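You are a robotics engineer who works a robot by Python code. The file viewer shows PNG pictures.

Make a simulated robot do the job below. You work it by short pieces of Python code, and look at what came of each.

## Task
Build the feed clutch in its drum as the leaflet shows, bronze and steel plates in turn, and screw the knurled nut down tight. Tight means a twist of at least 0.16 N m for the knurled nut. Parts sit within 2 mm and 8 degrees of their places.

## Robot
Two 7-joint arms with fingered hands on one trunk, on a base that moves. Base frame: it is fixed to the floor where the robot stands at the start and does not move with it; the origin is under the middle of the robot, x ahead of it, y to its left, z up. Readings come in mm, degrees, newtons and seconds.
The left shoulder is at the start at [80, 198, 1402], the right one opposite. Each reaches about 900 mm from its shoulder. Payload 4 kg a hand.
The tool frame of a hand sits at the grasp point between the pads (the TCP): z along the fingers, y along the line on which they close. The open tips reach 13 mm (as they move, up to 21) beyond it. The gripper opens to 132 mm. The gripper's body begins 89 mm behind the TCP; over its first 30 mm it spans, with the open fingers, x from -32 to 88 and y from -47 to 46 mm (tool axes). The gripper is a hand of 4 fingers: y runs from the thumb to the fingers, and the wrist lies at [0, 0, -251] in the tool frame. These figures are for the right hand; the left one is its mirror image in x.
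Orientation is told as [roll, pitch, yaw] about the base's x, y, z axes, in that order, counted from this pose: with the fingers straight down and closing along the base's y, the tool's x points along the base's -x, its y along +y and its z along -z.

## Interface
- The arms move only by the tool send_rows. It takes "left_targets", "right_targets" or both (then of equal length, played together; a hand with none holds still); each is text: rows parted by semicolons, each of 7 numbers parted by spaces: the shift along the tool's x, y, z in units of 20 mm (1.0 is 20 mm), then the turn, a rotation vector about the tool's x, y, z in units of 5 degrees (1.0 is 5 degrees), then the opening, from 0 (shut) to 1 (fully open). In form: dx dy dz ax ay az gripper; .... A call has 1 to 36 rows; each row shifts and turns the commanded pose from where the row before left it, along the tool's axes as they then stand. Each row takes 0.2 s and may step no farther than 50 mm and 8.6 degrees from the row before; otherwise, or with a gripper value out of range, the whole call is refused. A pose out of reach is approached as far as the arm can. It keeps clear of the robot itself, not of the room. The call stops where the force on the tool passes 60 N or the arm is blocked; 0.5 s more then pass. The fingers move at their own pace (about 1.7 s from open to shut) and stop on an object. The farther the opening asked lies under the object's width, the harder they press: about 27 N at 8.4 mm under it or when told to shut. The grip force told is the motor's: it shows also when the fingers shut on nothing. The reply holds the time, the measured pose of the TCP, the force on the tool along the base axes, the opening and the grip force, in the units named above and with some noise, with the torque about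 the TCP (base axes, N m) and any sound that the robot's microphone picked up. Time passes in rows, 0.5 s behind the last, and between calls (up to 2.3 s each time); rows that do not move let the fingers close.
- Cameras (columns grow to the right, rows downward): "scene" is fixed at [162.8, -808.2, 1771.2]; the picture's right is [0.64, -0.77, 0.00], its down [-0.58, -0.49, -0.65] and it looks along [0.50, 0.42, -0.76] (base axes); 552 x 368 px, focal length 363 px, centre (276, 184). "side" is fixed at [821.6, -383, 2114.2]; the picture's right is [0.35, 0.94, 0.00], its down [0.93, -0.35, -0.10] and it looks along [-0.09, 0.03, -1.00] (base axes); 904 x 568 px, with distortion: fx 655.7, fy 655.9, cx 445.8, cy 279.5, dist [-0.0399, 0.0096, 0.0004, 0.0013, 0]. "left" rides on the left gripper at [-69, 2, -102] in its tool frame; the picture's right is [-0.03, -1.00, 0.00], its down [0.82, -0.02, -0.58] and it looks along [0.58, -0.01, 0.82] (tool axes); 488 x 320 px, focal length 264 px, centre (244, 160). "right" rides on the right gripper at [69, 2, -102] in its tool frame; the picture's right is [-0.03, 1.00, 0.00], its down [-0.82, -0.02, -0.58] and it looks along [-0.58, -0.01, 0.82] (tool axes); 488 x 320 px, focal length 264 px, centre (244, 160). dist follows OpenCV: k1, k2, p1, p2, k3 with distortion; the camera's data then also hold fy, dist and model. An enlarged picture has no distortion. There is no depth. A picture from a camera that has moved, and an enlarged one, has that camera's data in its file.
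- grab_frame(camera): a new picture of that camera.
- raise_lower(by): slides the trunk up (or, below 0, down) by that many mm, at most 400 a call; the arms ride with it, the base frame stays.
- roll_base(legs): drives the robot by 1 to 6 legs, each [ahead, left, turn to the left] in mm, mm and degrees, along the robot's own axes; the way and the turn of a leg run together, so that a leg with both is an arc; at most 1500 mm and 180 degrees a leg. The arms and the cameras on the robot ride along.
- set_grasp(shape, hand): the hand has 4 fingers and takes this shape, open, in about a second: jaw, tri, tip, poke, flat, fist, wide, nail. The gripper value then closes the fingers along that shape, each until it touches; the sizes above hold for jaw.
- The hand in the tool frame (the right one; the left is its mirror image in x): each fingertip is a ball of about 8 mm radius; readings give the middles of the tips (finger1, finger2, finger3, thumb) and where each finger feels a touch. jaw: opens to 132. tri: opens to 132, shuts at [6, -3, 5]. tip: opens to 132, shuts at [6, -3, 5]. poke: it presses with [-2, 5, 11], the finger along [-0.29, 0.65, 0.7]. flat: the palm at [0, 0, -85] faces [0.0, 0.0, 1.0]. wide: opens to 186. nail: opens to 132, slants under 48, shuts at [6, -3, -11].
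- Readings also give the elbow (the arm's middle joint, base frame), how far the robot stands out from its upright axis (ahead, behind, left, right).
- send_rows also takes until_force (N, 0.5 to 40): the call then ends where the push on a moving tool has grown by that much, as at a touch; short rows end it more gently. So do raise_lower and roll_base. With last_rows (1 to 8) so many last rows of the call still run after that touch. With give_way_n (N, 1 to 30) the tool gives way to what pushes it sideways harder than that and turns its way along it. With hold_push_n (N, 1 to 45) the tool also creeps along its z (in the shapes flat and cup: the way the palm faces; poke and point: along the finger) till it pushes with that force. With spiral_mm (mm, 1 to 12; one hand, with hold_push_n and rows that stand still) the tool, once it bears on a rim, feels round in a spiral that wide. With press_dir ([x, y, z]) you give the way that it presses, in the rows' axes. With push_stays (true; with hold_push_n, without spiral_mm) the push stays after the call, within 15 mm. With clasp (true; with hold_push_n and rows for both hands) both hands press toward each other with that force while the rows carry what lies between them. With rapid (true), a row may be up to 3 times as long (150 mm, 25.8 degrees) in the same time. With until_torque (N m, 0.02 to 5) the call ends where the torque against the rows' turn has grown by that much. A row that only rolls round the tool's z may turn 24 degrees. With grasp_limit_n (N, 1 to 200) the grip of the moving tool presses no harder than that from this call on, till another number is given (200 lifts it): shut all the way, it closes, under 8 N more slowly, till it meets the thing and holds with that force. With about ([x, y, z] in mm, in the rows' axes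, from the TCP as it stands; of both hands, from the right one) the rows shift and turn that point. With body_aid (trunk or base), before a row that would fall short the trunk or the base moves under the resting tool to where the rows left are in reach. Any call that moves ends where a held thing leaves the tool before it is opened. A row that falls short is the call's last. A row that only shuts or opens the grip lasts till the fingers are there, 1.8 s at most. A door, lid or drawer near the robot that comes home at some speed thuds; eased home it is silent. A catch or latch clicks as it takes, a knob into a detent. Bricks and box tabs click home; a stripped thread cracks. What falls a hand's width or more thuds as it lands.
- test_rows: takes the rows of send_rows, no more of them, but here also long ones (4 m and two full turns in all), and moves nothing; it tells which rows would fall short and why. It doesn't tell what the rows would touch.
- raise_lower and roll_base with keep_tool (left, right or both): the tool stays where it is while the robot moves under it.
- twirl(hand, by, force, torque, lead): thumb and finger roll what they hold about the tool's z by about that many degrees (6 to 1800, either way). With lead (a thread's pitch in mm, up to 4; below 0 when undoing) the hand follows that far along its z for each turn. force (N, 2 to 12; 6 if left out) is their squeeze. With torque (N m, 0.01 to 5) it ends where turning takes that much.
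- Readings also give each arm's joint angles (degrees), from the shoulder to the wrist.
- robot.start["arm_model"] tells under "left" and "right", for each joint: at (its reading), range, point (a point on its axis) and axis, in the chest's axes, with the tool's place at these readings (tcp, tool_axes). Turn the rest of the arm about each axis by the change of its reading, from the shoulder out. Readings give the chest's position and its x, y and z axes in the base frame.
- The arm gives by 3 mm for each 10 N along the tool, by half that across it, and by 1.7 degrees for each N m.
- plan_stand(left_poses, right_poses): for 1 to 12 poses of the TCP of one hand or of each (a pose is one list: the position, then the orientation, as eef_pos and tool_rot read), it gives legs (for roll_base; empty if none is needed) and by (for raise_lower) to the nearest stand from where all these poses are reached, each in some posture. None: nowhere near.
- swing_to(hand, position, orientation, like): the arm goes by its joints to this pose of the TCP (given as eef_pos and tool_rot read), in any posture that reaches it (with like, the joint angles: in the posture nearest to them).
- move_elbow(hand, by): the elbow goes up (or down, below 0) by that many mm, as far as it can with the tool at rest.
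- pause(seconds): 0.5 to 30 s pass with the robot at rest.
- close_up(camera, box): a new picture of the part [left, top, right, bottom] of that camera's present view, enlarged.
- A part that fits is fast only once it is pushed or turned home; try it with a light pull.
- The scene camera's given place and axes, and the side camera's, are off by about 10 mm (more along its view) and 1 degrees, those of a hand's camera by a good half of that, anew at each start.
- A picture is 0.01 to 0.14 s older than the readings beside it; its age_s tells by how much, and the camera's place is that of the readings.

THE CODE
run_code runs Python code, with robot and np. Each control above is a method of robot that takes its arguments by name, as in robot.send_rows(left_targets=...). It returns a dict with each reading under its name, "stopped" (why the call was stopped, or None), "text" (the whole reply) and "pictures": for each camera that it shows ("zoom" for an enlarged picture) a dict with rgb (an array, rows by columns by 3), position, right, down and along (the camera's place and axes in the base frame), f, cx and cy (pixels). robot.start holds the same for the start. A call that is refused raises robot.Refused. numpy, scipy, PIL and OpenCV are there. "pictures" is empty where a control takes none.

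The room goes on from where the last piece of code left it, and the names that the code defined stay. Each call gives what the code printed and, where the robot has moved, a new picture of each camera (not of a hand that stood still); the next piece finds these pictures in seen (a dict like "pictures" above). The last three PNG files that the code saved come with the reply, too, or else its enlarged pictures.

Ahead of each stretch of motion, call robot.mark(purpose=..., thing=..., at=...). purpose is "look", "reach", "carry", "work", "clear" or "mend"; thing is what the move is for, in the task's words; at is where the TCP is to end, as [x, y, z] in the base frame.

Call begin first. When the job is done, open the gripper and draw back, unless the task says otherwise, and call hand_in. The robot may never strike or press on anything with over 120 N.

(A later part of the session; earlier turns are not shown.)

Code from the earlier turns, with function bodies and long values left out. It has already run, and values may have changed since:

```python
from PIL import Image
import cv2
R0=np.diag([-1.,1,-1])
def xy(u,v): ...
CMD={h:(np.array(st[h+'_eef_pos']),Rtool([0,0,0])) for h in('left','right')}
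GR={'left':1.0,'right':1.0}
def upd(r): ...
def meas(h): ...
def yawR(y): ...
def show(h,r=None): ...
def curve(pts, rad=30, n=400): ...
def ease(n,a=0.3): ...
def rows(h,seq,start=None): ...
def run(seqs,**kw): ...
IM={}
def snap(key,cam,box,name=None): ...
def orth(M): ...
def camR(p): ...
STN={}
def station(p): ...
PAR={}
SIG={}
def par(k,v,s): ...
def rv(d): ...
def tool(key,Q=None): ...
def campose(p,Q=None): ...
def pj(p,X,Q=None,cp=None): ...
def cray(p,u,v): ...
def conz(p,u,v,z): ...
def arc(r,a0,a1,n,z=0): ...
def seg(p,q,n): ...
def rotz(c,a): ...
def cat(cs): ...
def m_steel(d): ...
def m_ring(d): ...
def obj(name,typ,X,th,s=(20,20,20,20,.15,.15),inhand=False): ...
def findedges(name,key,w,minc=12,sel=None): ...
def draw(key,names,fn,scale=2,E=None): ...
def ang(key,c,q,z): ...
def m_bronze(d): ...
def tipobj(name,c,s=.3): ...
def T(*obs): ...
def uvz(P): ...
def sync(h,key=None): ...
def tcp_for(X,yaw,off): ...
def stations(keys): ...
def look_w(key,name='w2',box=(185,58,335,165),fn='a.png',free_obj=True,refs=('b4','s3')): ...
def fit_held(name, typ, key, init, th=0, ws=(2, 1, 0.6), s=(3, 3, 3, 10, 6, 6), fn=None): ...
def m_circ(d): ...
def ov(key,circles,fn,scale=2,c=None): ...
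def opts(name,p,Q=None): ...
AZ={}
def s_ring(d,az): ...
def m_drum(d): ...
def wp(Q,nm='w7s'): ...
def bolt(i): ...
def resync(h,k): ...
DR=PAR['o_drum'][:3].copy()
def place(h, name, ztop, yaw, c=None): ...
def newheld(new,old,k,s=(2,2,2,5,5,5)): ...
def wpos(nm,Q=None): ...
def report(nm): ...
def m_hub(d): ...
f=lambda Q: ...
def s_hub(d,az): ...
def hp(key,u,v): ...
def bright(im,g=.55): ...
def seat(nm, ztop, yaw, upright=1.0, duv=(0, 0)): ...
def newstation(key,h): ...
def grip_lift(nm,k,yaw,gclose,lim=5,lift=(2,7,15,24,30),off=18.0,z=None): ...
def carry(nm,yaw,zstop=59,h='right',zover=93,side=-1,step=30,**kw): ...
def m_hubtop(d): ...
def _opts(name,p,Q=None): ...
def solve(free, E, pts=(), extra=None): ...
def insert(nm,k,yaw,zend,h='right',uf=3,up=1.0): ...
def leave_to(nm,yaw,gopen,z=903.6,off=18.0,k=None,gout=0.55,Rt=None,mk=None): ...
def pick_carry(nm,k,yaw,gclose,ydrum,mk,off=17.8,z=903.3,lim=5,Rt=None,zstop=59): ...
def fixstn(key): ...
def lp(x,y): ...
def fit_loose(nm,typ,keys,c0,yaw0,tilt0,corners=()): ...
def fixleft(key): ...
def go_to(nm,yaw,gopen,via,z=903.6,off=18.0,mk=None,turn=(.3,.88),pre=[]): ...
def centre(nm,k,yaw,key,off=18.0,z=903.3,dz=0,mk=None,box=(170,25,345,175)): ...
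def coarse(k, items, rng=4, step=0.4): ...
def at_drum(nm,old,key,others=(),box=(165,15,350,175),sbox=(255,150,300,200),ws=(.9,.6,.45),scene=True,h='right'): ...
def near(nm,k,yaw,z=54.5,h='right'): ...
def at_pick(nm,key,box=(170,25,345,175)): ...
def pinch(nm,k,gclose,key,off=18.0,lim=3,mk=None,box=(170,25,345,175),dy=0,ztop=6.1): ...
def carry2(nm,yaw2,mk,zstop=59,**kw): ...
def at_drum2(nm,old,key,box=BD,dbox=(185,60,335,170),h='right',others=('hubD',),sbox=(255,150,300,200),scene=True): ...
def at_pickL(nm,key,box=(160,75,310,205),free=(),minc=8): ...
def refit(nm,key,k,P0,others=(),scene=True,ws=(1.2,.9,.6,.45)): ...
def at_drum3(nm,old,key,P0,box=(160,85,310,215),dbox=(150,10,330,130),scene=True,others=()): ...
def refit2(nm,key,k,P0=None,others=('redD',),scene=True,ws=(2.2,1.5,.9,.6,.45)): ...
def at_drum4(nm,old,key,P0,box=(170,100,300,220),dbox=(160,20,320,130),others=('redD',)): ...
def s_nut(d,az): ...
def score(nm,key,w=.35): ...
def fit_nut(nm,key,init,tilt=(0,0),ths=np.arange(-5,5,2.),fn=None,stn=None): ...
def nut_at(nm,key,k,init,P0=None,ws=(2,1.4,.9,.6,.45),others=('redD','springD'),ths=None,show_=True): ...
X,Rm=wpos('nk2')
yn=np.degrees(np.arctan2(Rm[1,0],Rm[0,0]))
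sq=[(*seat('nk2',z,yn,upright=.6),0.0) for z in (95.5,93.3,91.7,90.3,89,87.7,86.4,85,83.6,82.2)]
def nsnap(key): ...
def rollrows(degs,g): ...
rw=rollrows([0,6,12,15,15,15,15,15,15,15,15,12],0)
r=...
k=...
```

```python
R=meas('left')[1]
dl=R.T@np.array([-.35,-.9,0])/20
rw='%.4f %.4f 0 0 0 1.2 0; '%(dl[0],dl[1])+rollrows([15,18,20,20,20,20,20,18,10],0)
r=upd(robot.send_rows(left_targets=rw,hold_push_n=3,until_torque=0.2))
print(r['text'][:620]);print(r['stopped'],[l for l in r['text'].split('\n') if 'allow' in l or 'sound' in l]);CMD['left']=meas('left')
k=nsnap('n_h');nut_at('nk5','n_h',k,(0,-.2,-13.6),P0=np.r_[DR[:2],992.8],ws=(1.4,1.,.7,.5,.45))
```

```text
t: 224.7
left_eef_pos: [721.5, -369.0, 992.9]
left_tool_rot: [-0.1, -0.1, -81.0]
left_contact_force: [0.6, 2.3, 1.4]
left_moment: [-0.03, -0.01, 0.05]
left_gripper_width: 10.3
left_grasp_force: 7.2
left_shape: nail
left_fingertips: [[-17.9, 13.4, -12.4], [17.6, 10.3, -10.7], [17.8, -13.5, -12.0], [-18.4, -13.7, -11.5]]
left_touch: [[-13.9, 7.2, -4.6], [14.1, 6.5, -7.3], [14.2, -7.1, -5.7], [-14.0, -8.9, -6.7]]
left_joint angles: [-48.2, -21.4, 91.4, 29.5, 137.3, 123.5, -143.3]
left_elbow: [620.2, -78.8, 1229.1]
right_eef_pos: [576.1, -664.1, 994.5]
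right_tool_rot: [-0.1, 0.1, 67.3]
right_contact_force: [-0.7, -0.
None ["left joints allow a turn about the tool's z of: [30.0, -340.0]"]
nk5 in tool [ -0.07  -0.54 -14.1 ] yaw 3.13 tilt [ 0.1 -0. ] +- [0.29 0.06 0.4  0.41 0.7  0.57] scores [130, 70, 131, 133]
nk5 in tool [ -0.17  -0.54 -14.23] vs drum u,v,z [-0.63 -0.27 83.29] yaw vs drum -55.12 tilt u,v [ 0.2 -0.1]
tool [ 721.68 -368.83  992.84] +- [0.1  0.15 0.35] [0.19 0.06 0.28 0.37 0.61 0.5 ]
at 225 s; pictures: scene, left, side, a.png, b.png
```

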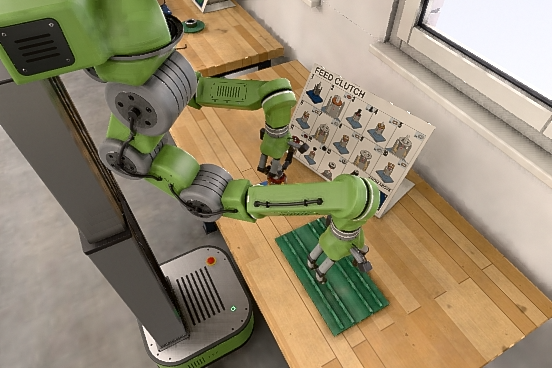

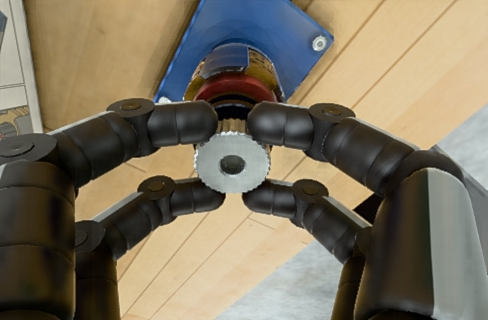

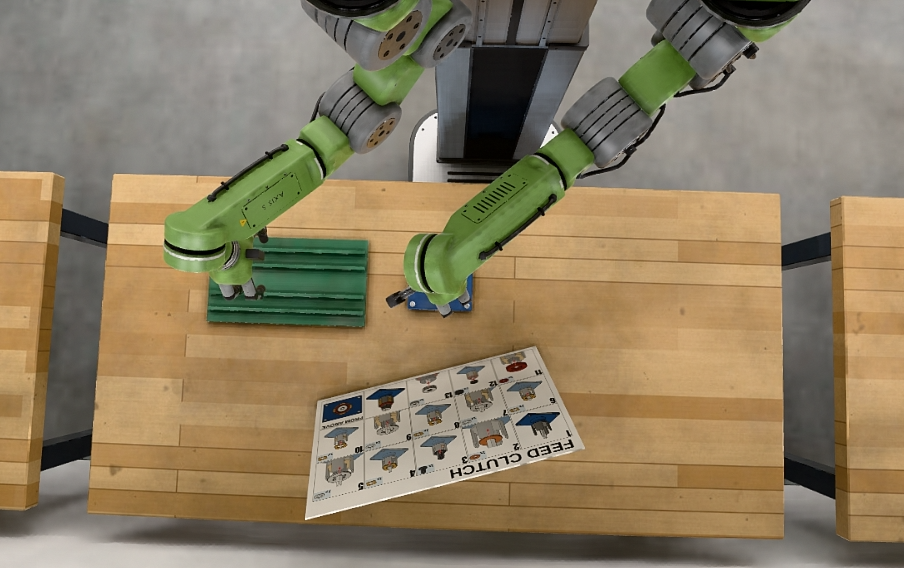

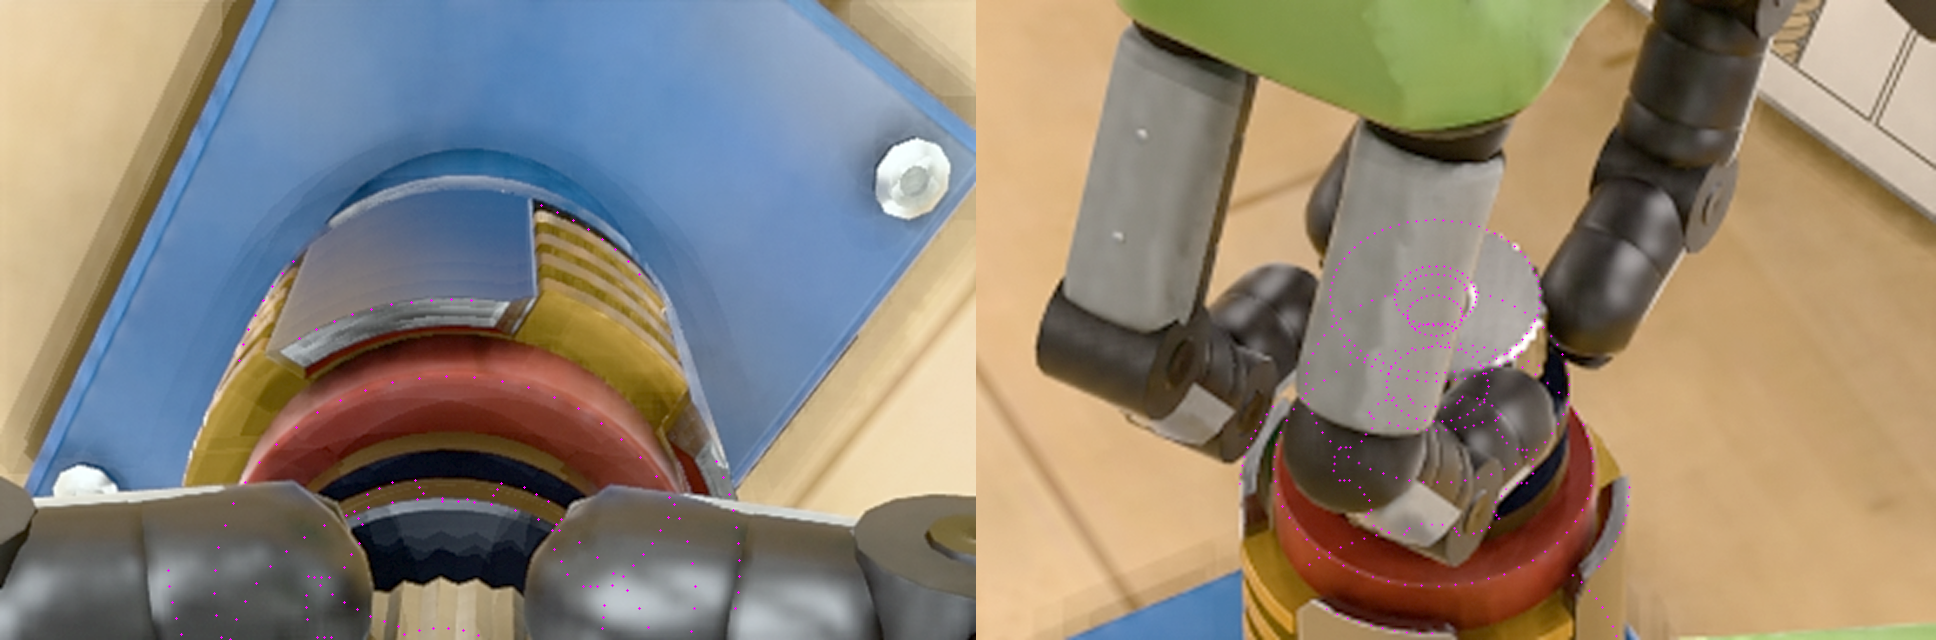

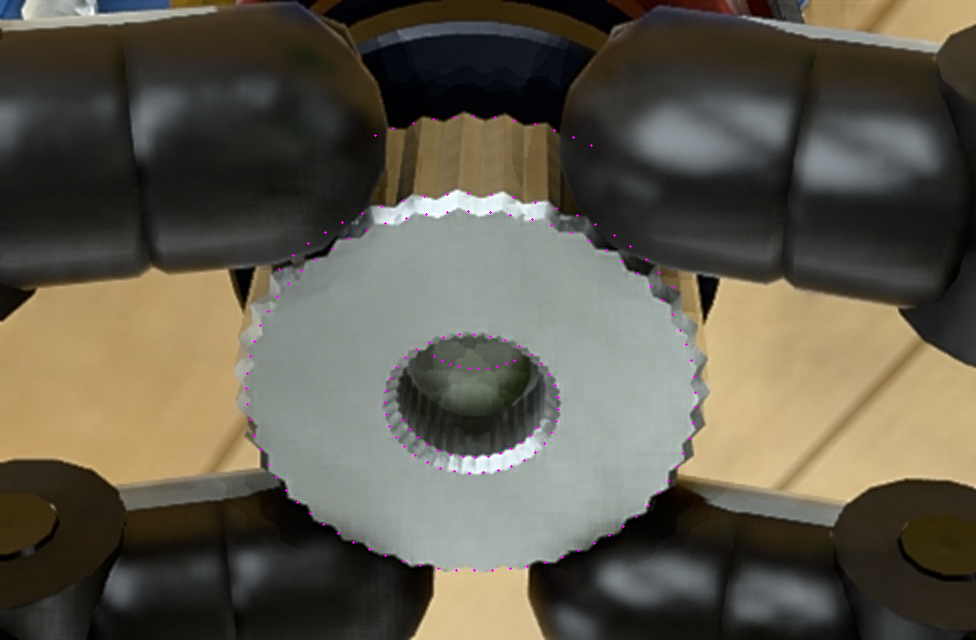

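```python
GO=0.175
def back(deg,shift=(0,0,0)):
    R=meas('left')[1];dl=R.T@np.array(shift,float)/20
    n=int(np.ceil((deg-20)/23.8));st=(deg-20)/n
    rw='0 0 0 0 0 0 %.3f; '%GO+'%.4f %.4f %.4f 0 0 -1.6 %.3f; '%(*dl,GO)+rollrows([-st]*n+[-12],GO)
    r=upd(robot.send_rows(left_targets=rw));CMD['left']=meas('left');GR['left']=GO;show('left',r);return r
robot.mark(purpose='work',thing='knurled nut',at=[721.7,-368.6,994])
r=back(318,(0.05,0.3,1.2))
def nut_loose(nm,key,z0):
    snap(key,'left',(180,100,290,205));k=newstation(key,'left');snap(key+'s','scene',(260,152,296,184));snap(key+'d','left',(160,10,320,130))
    SIG[k][:3]=1.5;P,R=meas('left');PAR[k][:3]=np.array([0,0,-.7])+P-STN[k][0]
    coarse(k,[('drum',key+'d'),('redD',key+'d'),('springD',key+'d')],rng=2.8)
    for w in(1.,.6,.45):
        E=[findedges('drum',key+'d',w,8),findedges('redD',key+'d',w,6),findedges('springD',key+'d',w,6)];solve([k],E)
    res=[];k0=PAR[k].copy()
    for dz in(-.8,0,.8):
      for th in np.arange(0,10,3.3):
        AZ.pop((nm,id(IM[key])),None);AZ.pop((nm,id(IM[key+'s'])),None);PAR[k]=k0.copy()
        obj(nm,'knut',DR+[0,0,z0+dz],th,(.4,.4,2,6,1,1))
        for w in(.7,.45,.3):
            E=[findedges(nm,key,w,4),findedges(nm,key+'s',w+.2,8),findedges('drum',key+'d',.45,8),findedges('redD',key+'d',.45,6),findedges('springD',key+'d',.45,6)];C=solve([k,'o_'+nm],E)
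        res.append((score(nm,key)+score(nm,key+'s'),PAR['o_'+nm].copy(),PAR[k].copy(),AZ[(nm,id(IM[key]))],AZ[(nm,id(IM[key+'s']))]))
    s,d,kk,a1,a2=max(res,key=lambda x:x[0]);PAR['o_'+nm]=d;PAR[k]=kk;AZ[(nm,id(IM[key]))]=a1;AZ[(nm,id(IM[key+'s']))]=a2
    P,R=tool(k)
    print(nm,'u,v,z',uvz(d[:3]-DR),'yaw',d[3].round(1),'tilt',d[4:].round(1),'in tool',(R.T@(d[:3]-P)).round(2),'tool',P.round(2),[round(x[0]) for x in res])
    Image.fromarray(bright(np.hstack([draw(key,[nm,'drum'],None),cv2.resize(draw(key+'s',[nm,'drum'],None),(960,640))]),.8)).save('a.png')
    return k
k=nut_loose('nD1','n_i',83)
```

```text
left t 229.1 stop None pos [720.0, -368.5, 994.6] rot [-0.2, -0.2, -122.6] F [0.2, -0.1, -0.6] M [0.01, -0.02, 0.03] w 23.3 g 0.0
   tips [[-17.8, 18.9, -10.2], [17.3, 20.1, -10.5], [18.0, -18.8, -11.7], [-18.1, -20.3, -10.9]] q [-48.3, -3.6, 44.8, 75.2, 111.7, 157.7, 149.8] {}
coarse 1.2 -0.8
nD1 u,v,z [-0.1  0.  82.5] yaw 12.2 tilt [-0.1  0.1] in tool [  0.37  -0.12 -13.32] tool [ 721.53 -369.01  992.99] [199, 204, 160, 203, 273, 272, 262, 274, 273, 272, 193, 274]
at 229 s; pictures: scene, left, side, a.png
```

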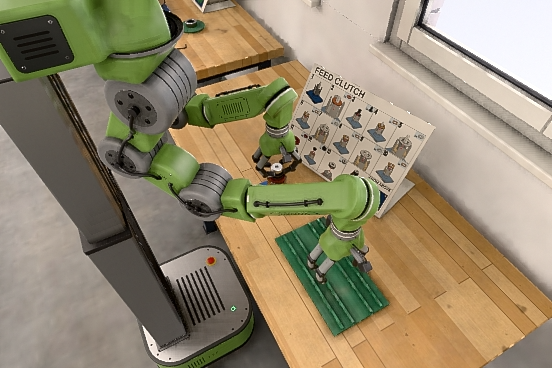

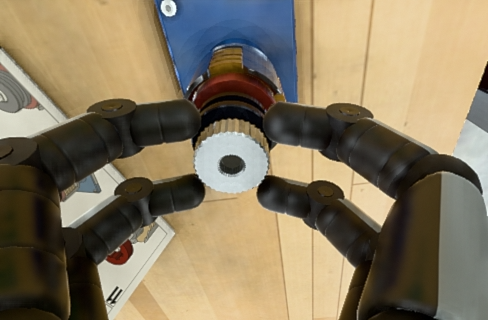

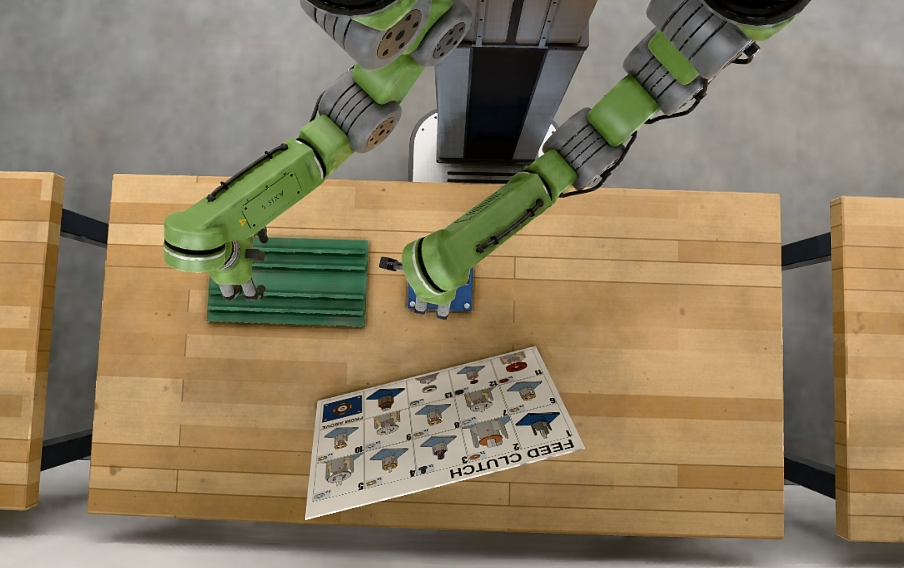

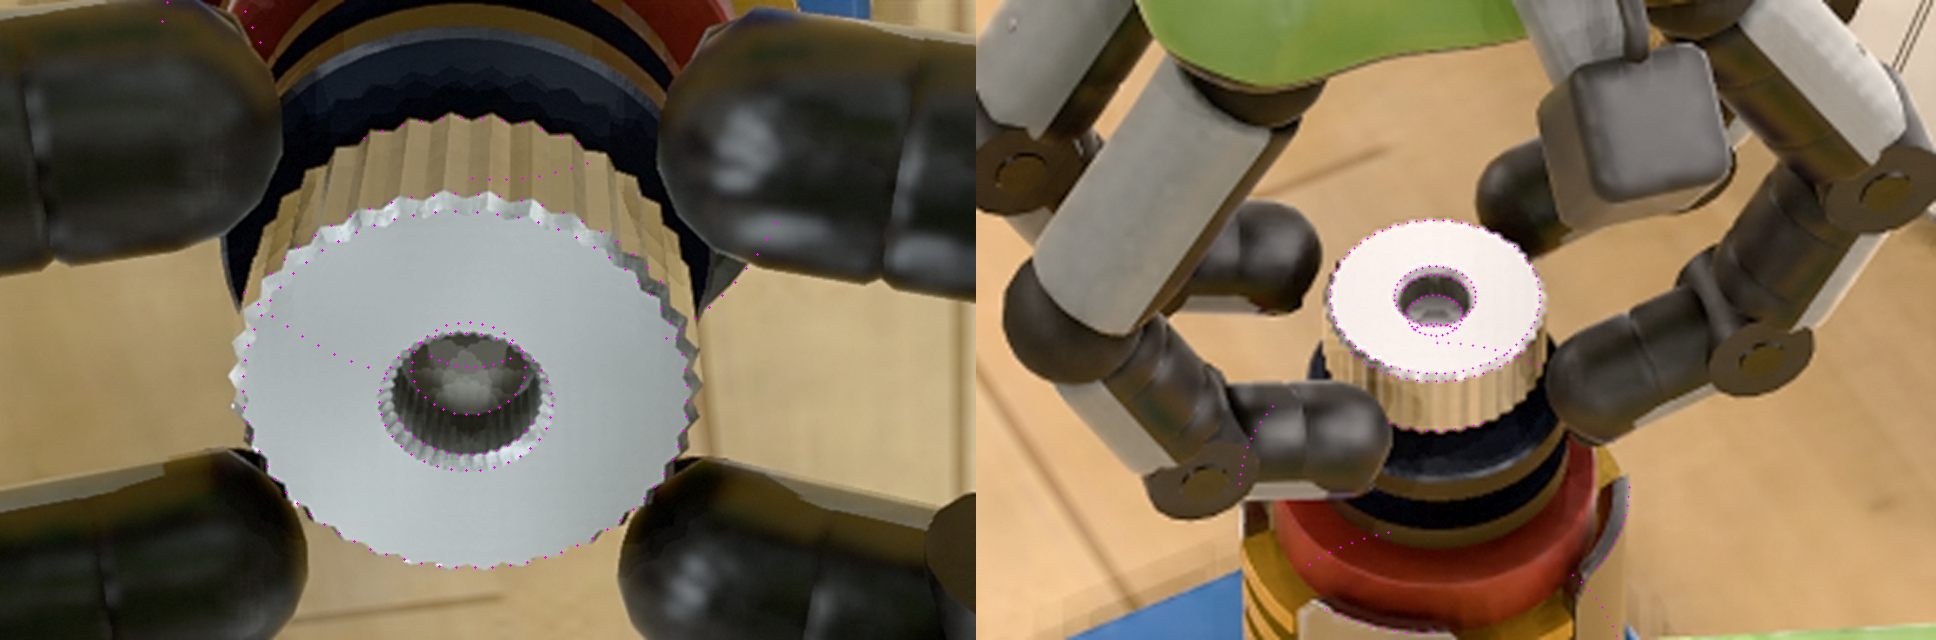

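```python
def fwd(deg,ut=0.15,push=2,st=22,lim=7.5):
    n=int(np.ceil((deg-20)/st));s=(deg-20)/n
    rw='0 0 0 0 0 0 0; '+rollrows([8]+[s]*n+[12],0)
    r=upd(robot.send_rows(left_targets=rw,hold_push_n=push,until_torque=ut,grasp_limit_n=lim));CMD['left']=meas('left');GR['left']=0;show('left',r)
    print([l for l in r['text'].split('\n') if 'allow' in l or 'sound' in l.lower() or 'hear' in l]);return r
robot.mark(purpose='work',thing='knurled nut',at=[721.7,-368.6,991.7])
r=fwd(322)
snap('n_j','left',(180,100,290,205),'a.png')
fit_nut('nk6','n_j',(0,-.3,-13.4))
```

```text
left t 234.5 stop None pos [721.3, -368.8, 990.1] rot [0.0, -0.2, -85.0] F [2.2, 1.2, 1.4] M [-0.04, 0.0, 0.05] w 5.8 g 7.1
   tips [[-18.4, 10.2, -10.8], [18.0, 8.7, -12.2], [17.8, -9.2, -10.4], [-19.1, -11.3, -11.1]] q [-48.3, -21.4, 90.1, 30.3, 137.8, 122.5, -146.6] {'left_touch': [[-14.1, 8.0, -11.7], [13.5, 5.5, -11.2], [12.7, -7.4, -10.6], [-14.2, -7.9, -11.2]]}
["left joints allow a turn about the tool's z of: [20.0, -350.0]"]
nk6 in tool [  0.01  -0.54 -13.6 ] yaw 0.11 tilt [2.  0.6] +- [0.42 0.1  0.6  0.68 1.09 0.79] scores [49, 42, 52, 46, 46]
at 235 s; pictures: scene, left, side, a.png
```

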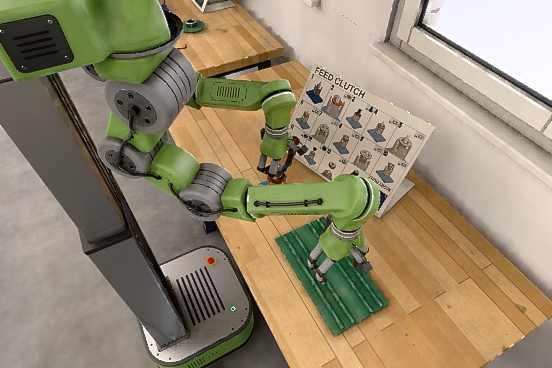

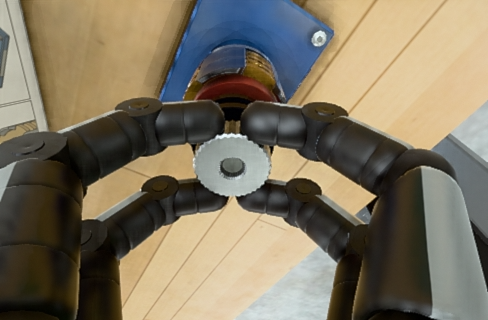

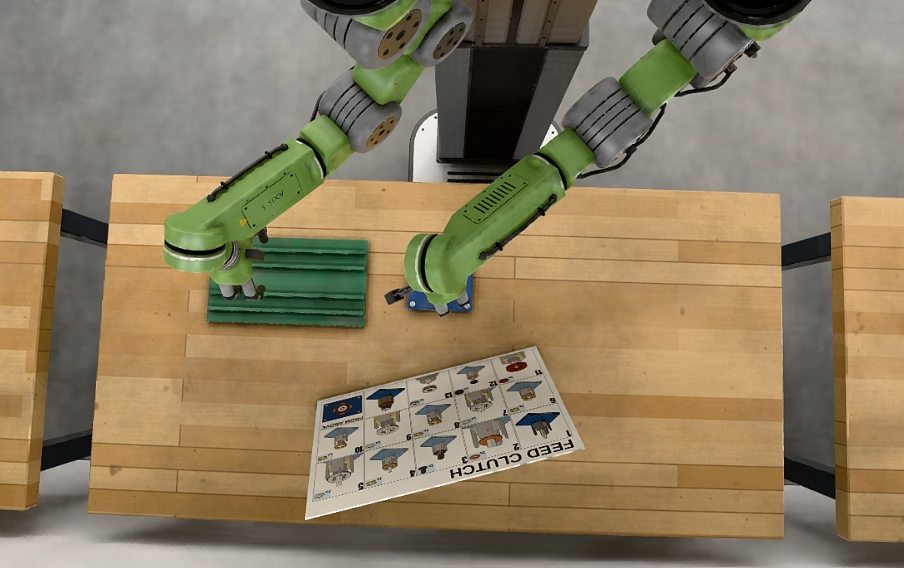

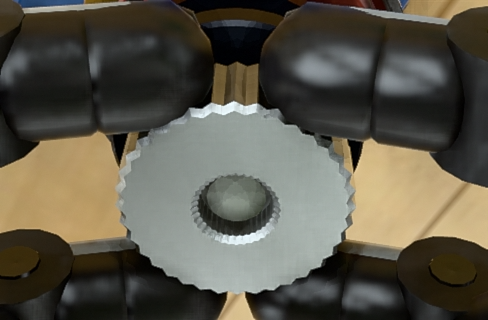

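```python
fit_nut('nk6','n_j',(0,-.3,-15.3),fn='b.png')
k=nut_loose('nD2','n_k',81)
```

```text
nk6 in tool [ -0.02  -0.56 -15.64] yaw 0.64 tilt [0.1 0.2] +- [0.32 0.06 0.43 0.42 0.71 0.63] scores [125, 126, 126, 126, 127]
coarse 1.2 0.4
nD2 u,v,z [ 0.1  0.1 81. ] yaw 5.7 tilt [-0.1  0. ] in tool [ -0.07  -0.57 -15.7 ] tool [ 722.36 -368.45  989.09] [81, 93, 101, 83, 165, 185, 186, 167, 142, 183, 185, 164]
at 235 s; pictures: b.png, a.png
```

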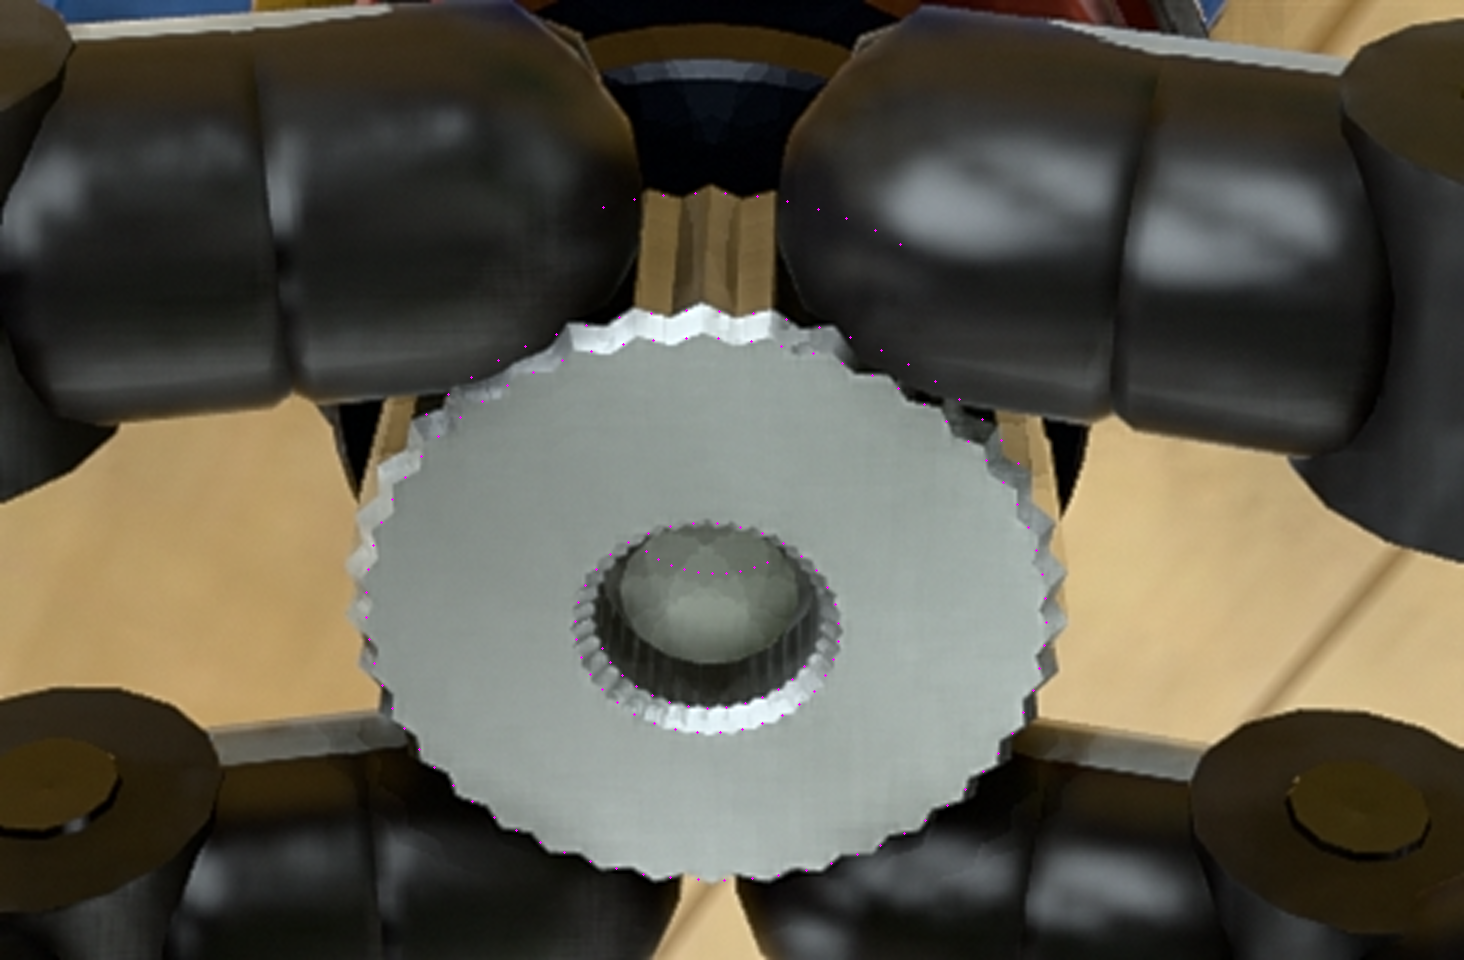

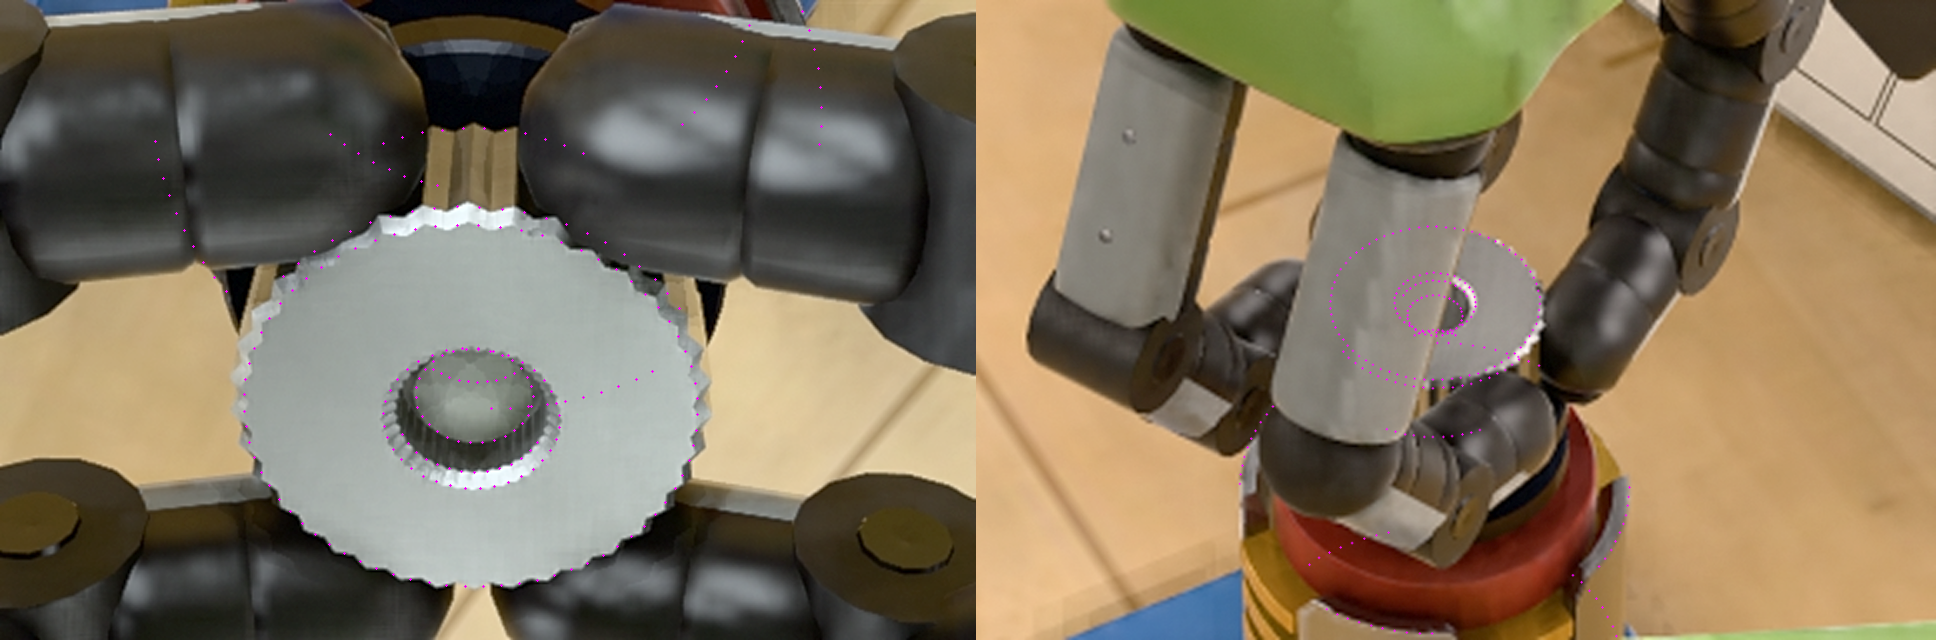

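```python
def back(deg,shift=(0,0,0),lim=7.5):
    R=meas('left')[1];dl=R.T@np.array(shift,float)/20
    n=int(np.ceil((deg-20)/23.8));st=(deg-20)/n
    rw='0 0 0 0 0 0 %.3f; '%GO+'%.4f %.4f %.4f 0 0 -1.6 %.3f; '%(*dl,GO)+rollrows([-st]*n+[-12],GO)+'; 0 0 0 0 0 0 0'
    r=upd(robot.send_rows(left_targets=rw,grasp_limit_n=lim));CMD['left']=meas('left');GR['left']=0;show('left',r);return r
def fwd(deg,ut=0.15,push=2,st=22,lim=7.5):
    n=int(np.ceil((deg-20)/st));s=(deg-20)/n
    rw=rollrows([8]+[s]*n+[12],0)
    r=upd(robot.send_rows(left_targets=rw,hold_push_n=push,until_torque=ut,grasp_limit_n=lim));CMD['left']=meas('left');GR['left']=0;show('left',r)
    print([l for l in r['text'].split('\n') if 'allow' in l or 'sound' in l.lower() or 'hear' in l]);return r
robot.mark(purpose='work',thing='knurled nut',at=[721.7,-368.6,990.5])
r=back(330,(0.1,0.1,3.0))
k=nut_loose('nD3','n_l',81)
d=(tool(k)[1].T@(PAR['o_nD3'][:3]-tool(k)[0]))
if -14.5<d[2]<-11.8 and np.hypot(*r['left_contact_force'][:2])<7:
    r=fwd(334)
    k=nut_loose('nD4','n_m',79.5)
```

```text
left t 240.4 stop None pos [721.3, -367.2, 993.0] rot [-0.2, 0.0, -115.0] F [-0.6, 1.5, 0.6] M [0.02, 0.01, 0.03] w 9.0 g 7.2
   tips [[-18.3, 14.4, -10.8], [18.7, 12.3, -11.0], [18.7, -8.6, -9.9], [-19.2, -13.0, -10.7]] q [-48.3, 1.1, 34.2, 82.9, 104.8, 165.1, 150.5] {'left_touch': [[-12.6, 10.2, -7.0], [13.4, 6.5, -7.6], [13.5, -5.2, -6.4], [-13.2, -8.8, -11.1]]}
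coarse -0.0 -0.4
nD3 u,v,z [ 0.   0.1 81.1] yaw 6.1 tilt [-0.1  0. ] in tool [ -0.64   1.05 -12.83] tool [ 721.07 -367.53  992.03] [256, 260, 260, 256, 256, 260, 260, 257, 254, 260, 260, 256]
left t 244.3 stop None pos [719.8, -367.8, 991.5] rot [-0.2, -0.2, -89.0] F [-1.1, 0.8, 2.3] M [0.06, 0.01, 0.03] w 7.4 g 6.8
   tips [[-18.3, 14.4, -10.8], [17.3, 10.5, -10.7], [17.7, -9.8, -10.1], [-18.6, -12.0, -10.8]] q [-48.2, -20.9, 86.1, 35.6, 136.3, 125.2, -152.2] {'left_touch': [[-14.6, 10.1, -4.8], [14.0, 6.4, -4.4], [13.7, -4.8, -4.3], [-13.9, -8.1, -6.4]]}
["left joints allow a turn about the tool's z of: [20.0, -350.0]"]
coarse 0.8 -0.4
nD4 u,v,z [-0.5 -0.2 80.3] yaw 13.5 tilt [-0.2 -0. ] in tool [ -0.71   0.49 -12.88] tool [ 720.81 -368.32  991.23] [110, 151, 160, 108, 205, 206, 204, 204, 206, 207, 204, 207]
at 244 s; pictures: scene, left, side, a.png
```

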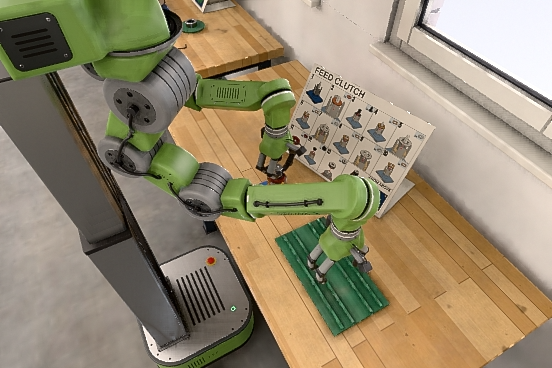

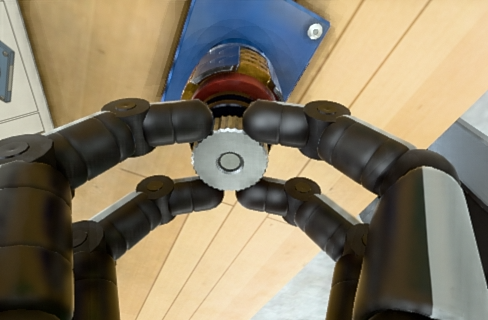

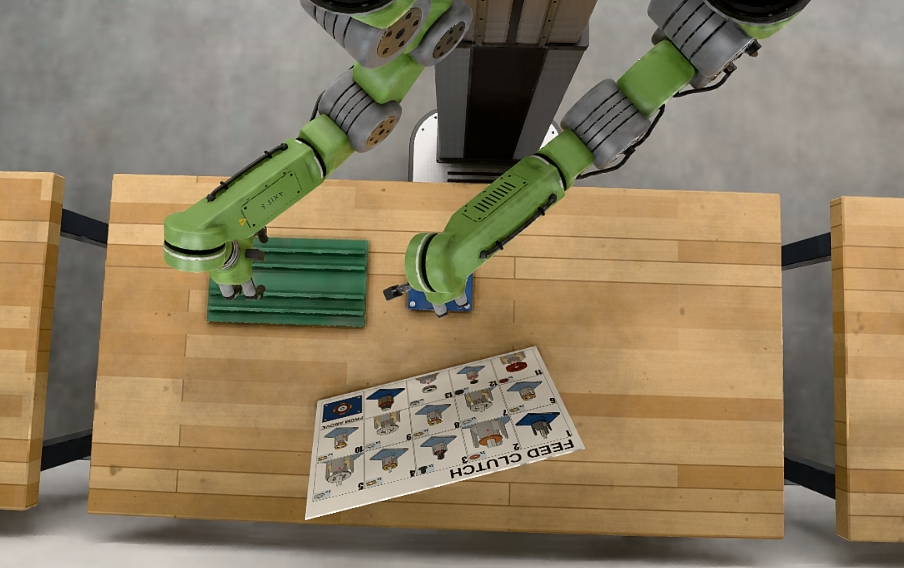

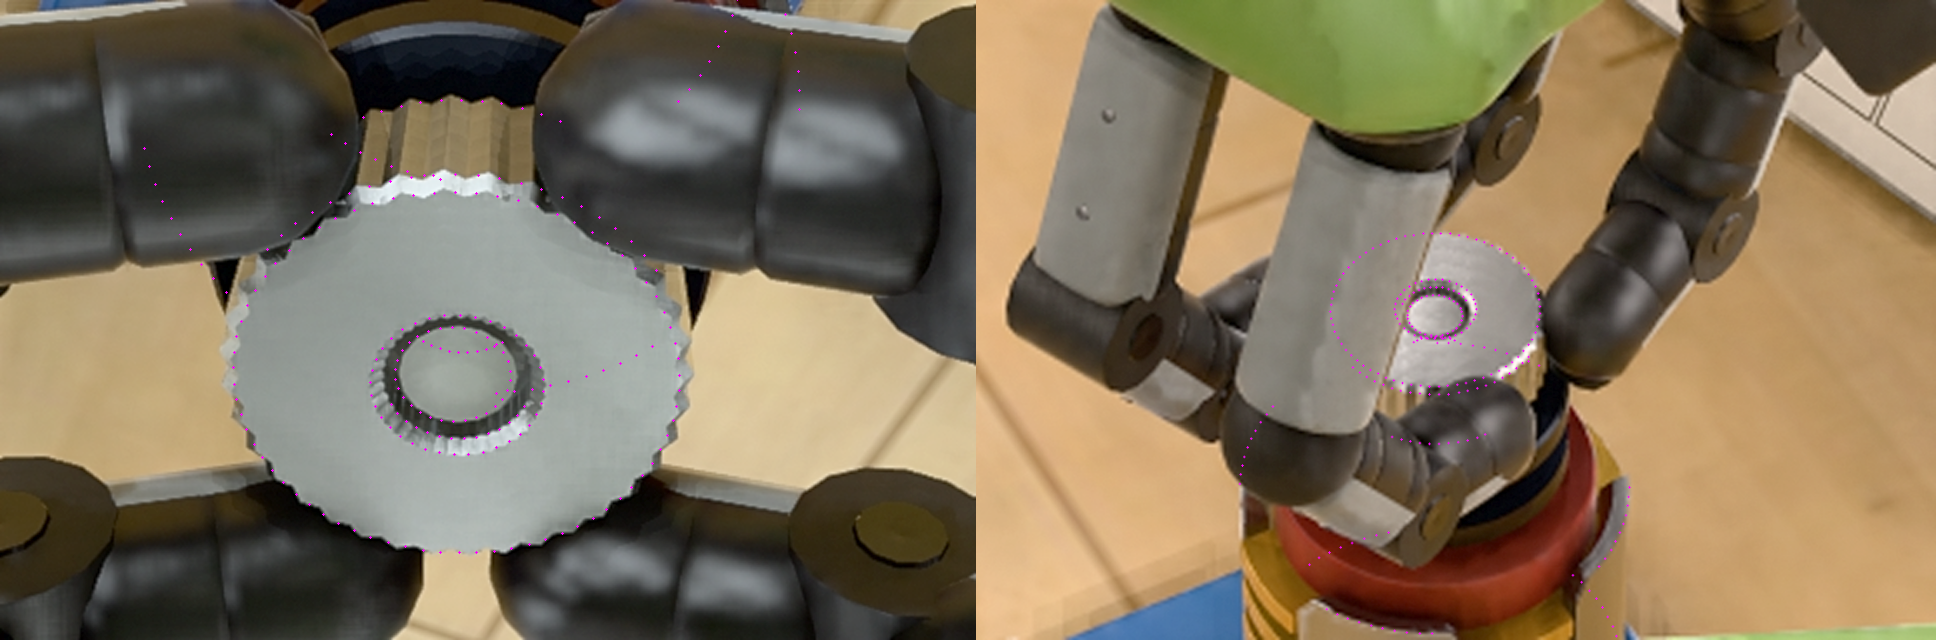

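```python
robot.mark(purpose='work',thing='knurled nut',at=[721.7,-368.6,989])
r=back(334,(0.7,-0.6,0.4))
k=nut_loose('nD5','n_n',79.6)
d=(tool(k)[1].T@(PAR['o_nD5'][:3]-tool(k)[0]))
if -14.2<d[2]<-11.8 and np.hypot(*r['left_contact_force'][:2])<7:
    r=fwd(334)
    k=nut_loose('nD6','n_o',78.2)
```

```text
left t 250.0 stop None pos [720.8, -370.4, 991.6] rot [-0.3, -0.1, -114.9] F [1.6, -0.1, 0.4] M [0.02, -0.01, -0.03] w 10.6 g 7.8
   tips [[-18.7, 11.5, -11.3], [17.3, 10.5, -10.7], [18.1, -12.7, -11.7], [-17.4, -13.9, -10.5]] q [-48.2, 2.4, 31.3, 84.2, 106.2, 163.7, 151.8] {'left_touch': [[-13.1, 8.1, -6.3], [14.0, 6.0, -5.1], [13.0, -9.1, -6.3], [-12.9, -10.3, -6.4]]}
coarse 2.4 2.4
nD5 u,v,z [ 0.1  0.1 79.7] yaw 4.2 tilt [0.3 0. ] in tool [ -0.02  -0.62 -10.62] tool [ 722.33 -368.78  992.83] [149, 160, 160, 149, 157, 160, 158, 156, 143, 151, 161, 143]
at 250 s; pictures: scene, left, side, a.png
```

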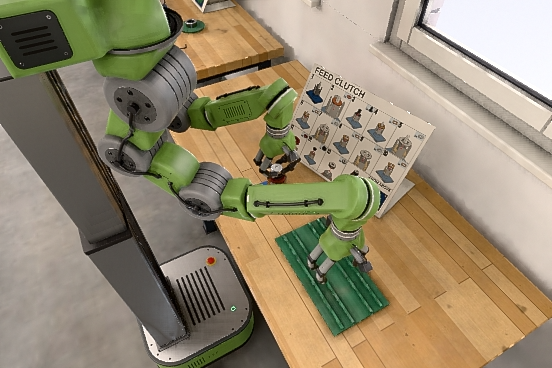

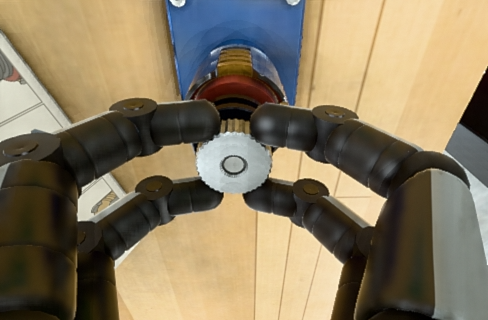

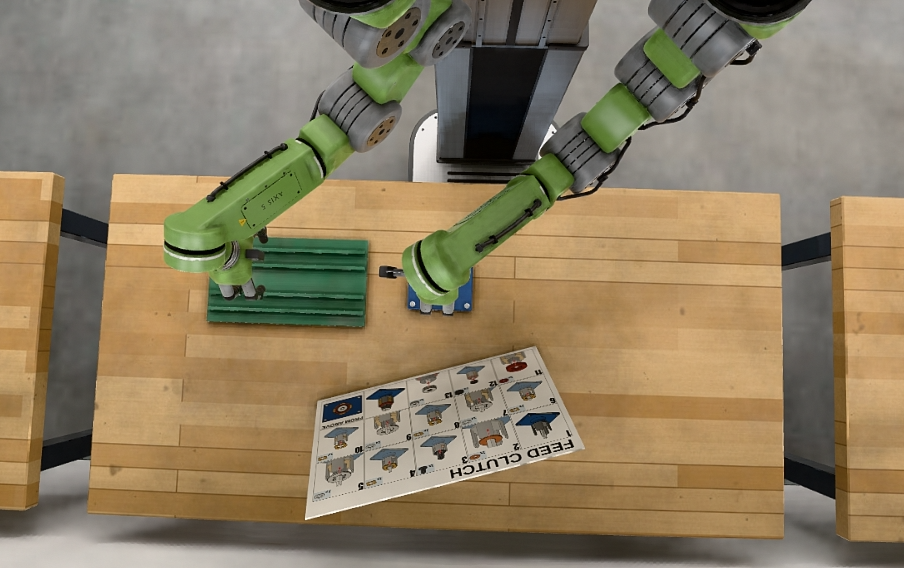

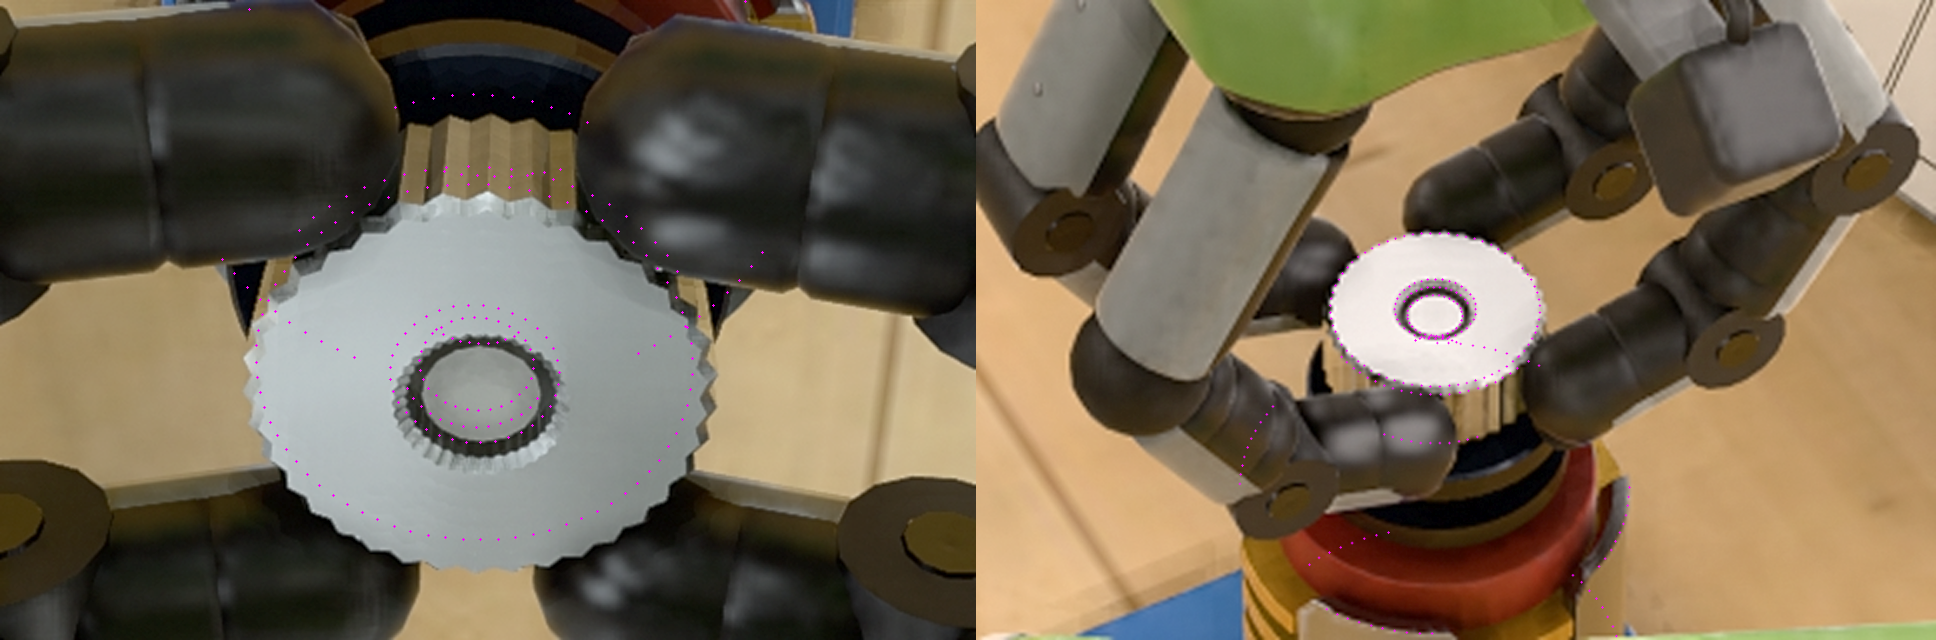

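```python
fit_nut('nk7','n_n',(0.2,-1.2,-13.4))
d=R0@PAR['o_nk7'][:3]
def nut_z(nm,key,z0):
    snap(key,'scene',(266,162,290,182));res=[]
    for dz in(-.8,0,.8):
      for th in np.arange(0,10,3.3):
        AZ.pop((nm,id(IM[key])),None);obj(nm,'knut',DR+[0,0,z0+dz],th,(.05,.05,2,6,.3,.3))
        for w in(.8,.5,.35):
            E=[findedges(nm,key,w,8)];solve(['o_'+nm],E)
        res.append((score(nm,key),PAR['o_'+nm].copy()))
    s,d=max(res,key=lambda x:x[0]);PAR['o_'+nm]=d;print(nm,'top',round(d[2]-DR[2],2),'yaw',d[3].round(1),'score',round(s));draw(key,[nm],'a.png');return d[2]-DR[2]
if -14.4<d[2]<-11.8:
    r=fwd(334)
    nut_z('nD6','n_os',78.3)
    snap('n_o','left',(180,100,290,205),'b.png');fit_nut('nk8','n_o',d)
```

```text
nk7 in tool [  0.14  -1.13 -13.89] yaw -1.27 tilt [ 0.2 -0.1] +- [0.29 0.06 0.42 0.41 0.71 0.57] scores [130, 129, 130, 129, 129]
left t 253.9 stop None pos [721.6, -367.9, 990.1] rot [0.1, -0.2, -88.8] F [-0.4, 2.4, 1.8] M [0.02, 0.0, 0.02] w 9.5 g 7.4
   tips [[-17.6, 11.9, -10.4], [17.3, 10.5, -10.7], [18.7, -13.1, -10.8], [-17.5, -13.8, -11.4]] q [-48.4, -19.9, 83.5, 37.4, 135.8, 125.5, -152.2] {'left_touch': [[-14.0, 7.1, -5.0], [14.2, 6.3, -3.7], [14.5, -6.9, -4.8], [-13.2, -9.2, -5.3]]}
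["left joints allow a turn about the tool's z of: [20.0, -350.0]"]
nD6 top 78.31 yaw 11.1 score 76
nk8 in tool [  0.13  -0.63 -13.58] yaw -0.39 tilt [-0.  -0.1] +- [0.3  0.06 0.43 0.42 0.73 0.6 ] scores [82, 123, 122, 121, 122]
at 254 s; pictures: scene, left, side, a.png, b.png
```

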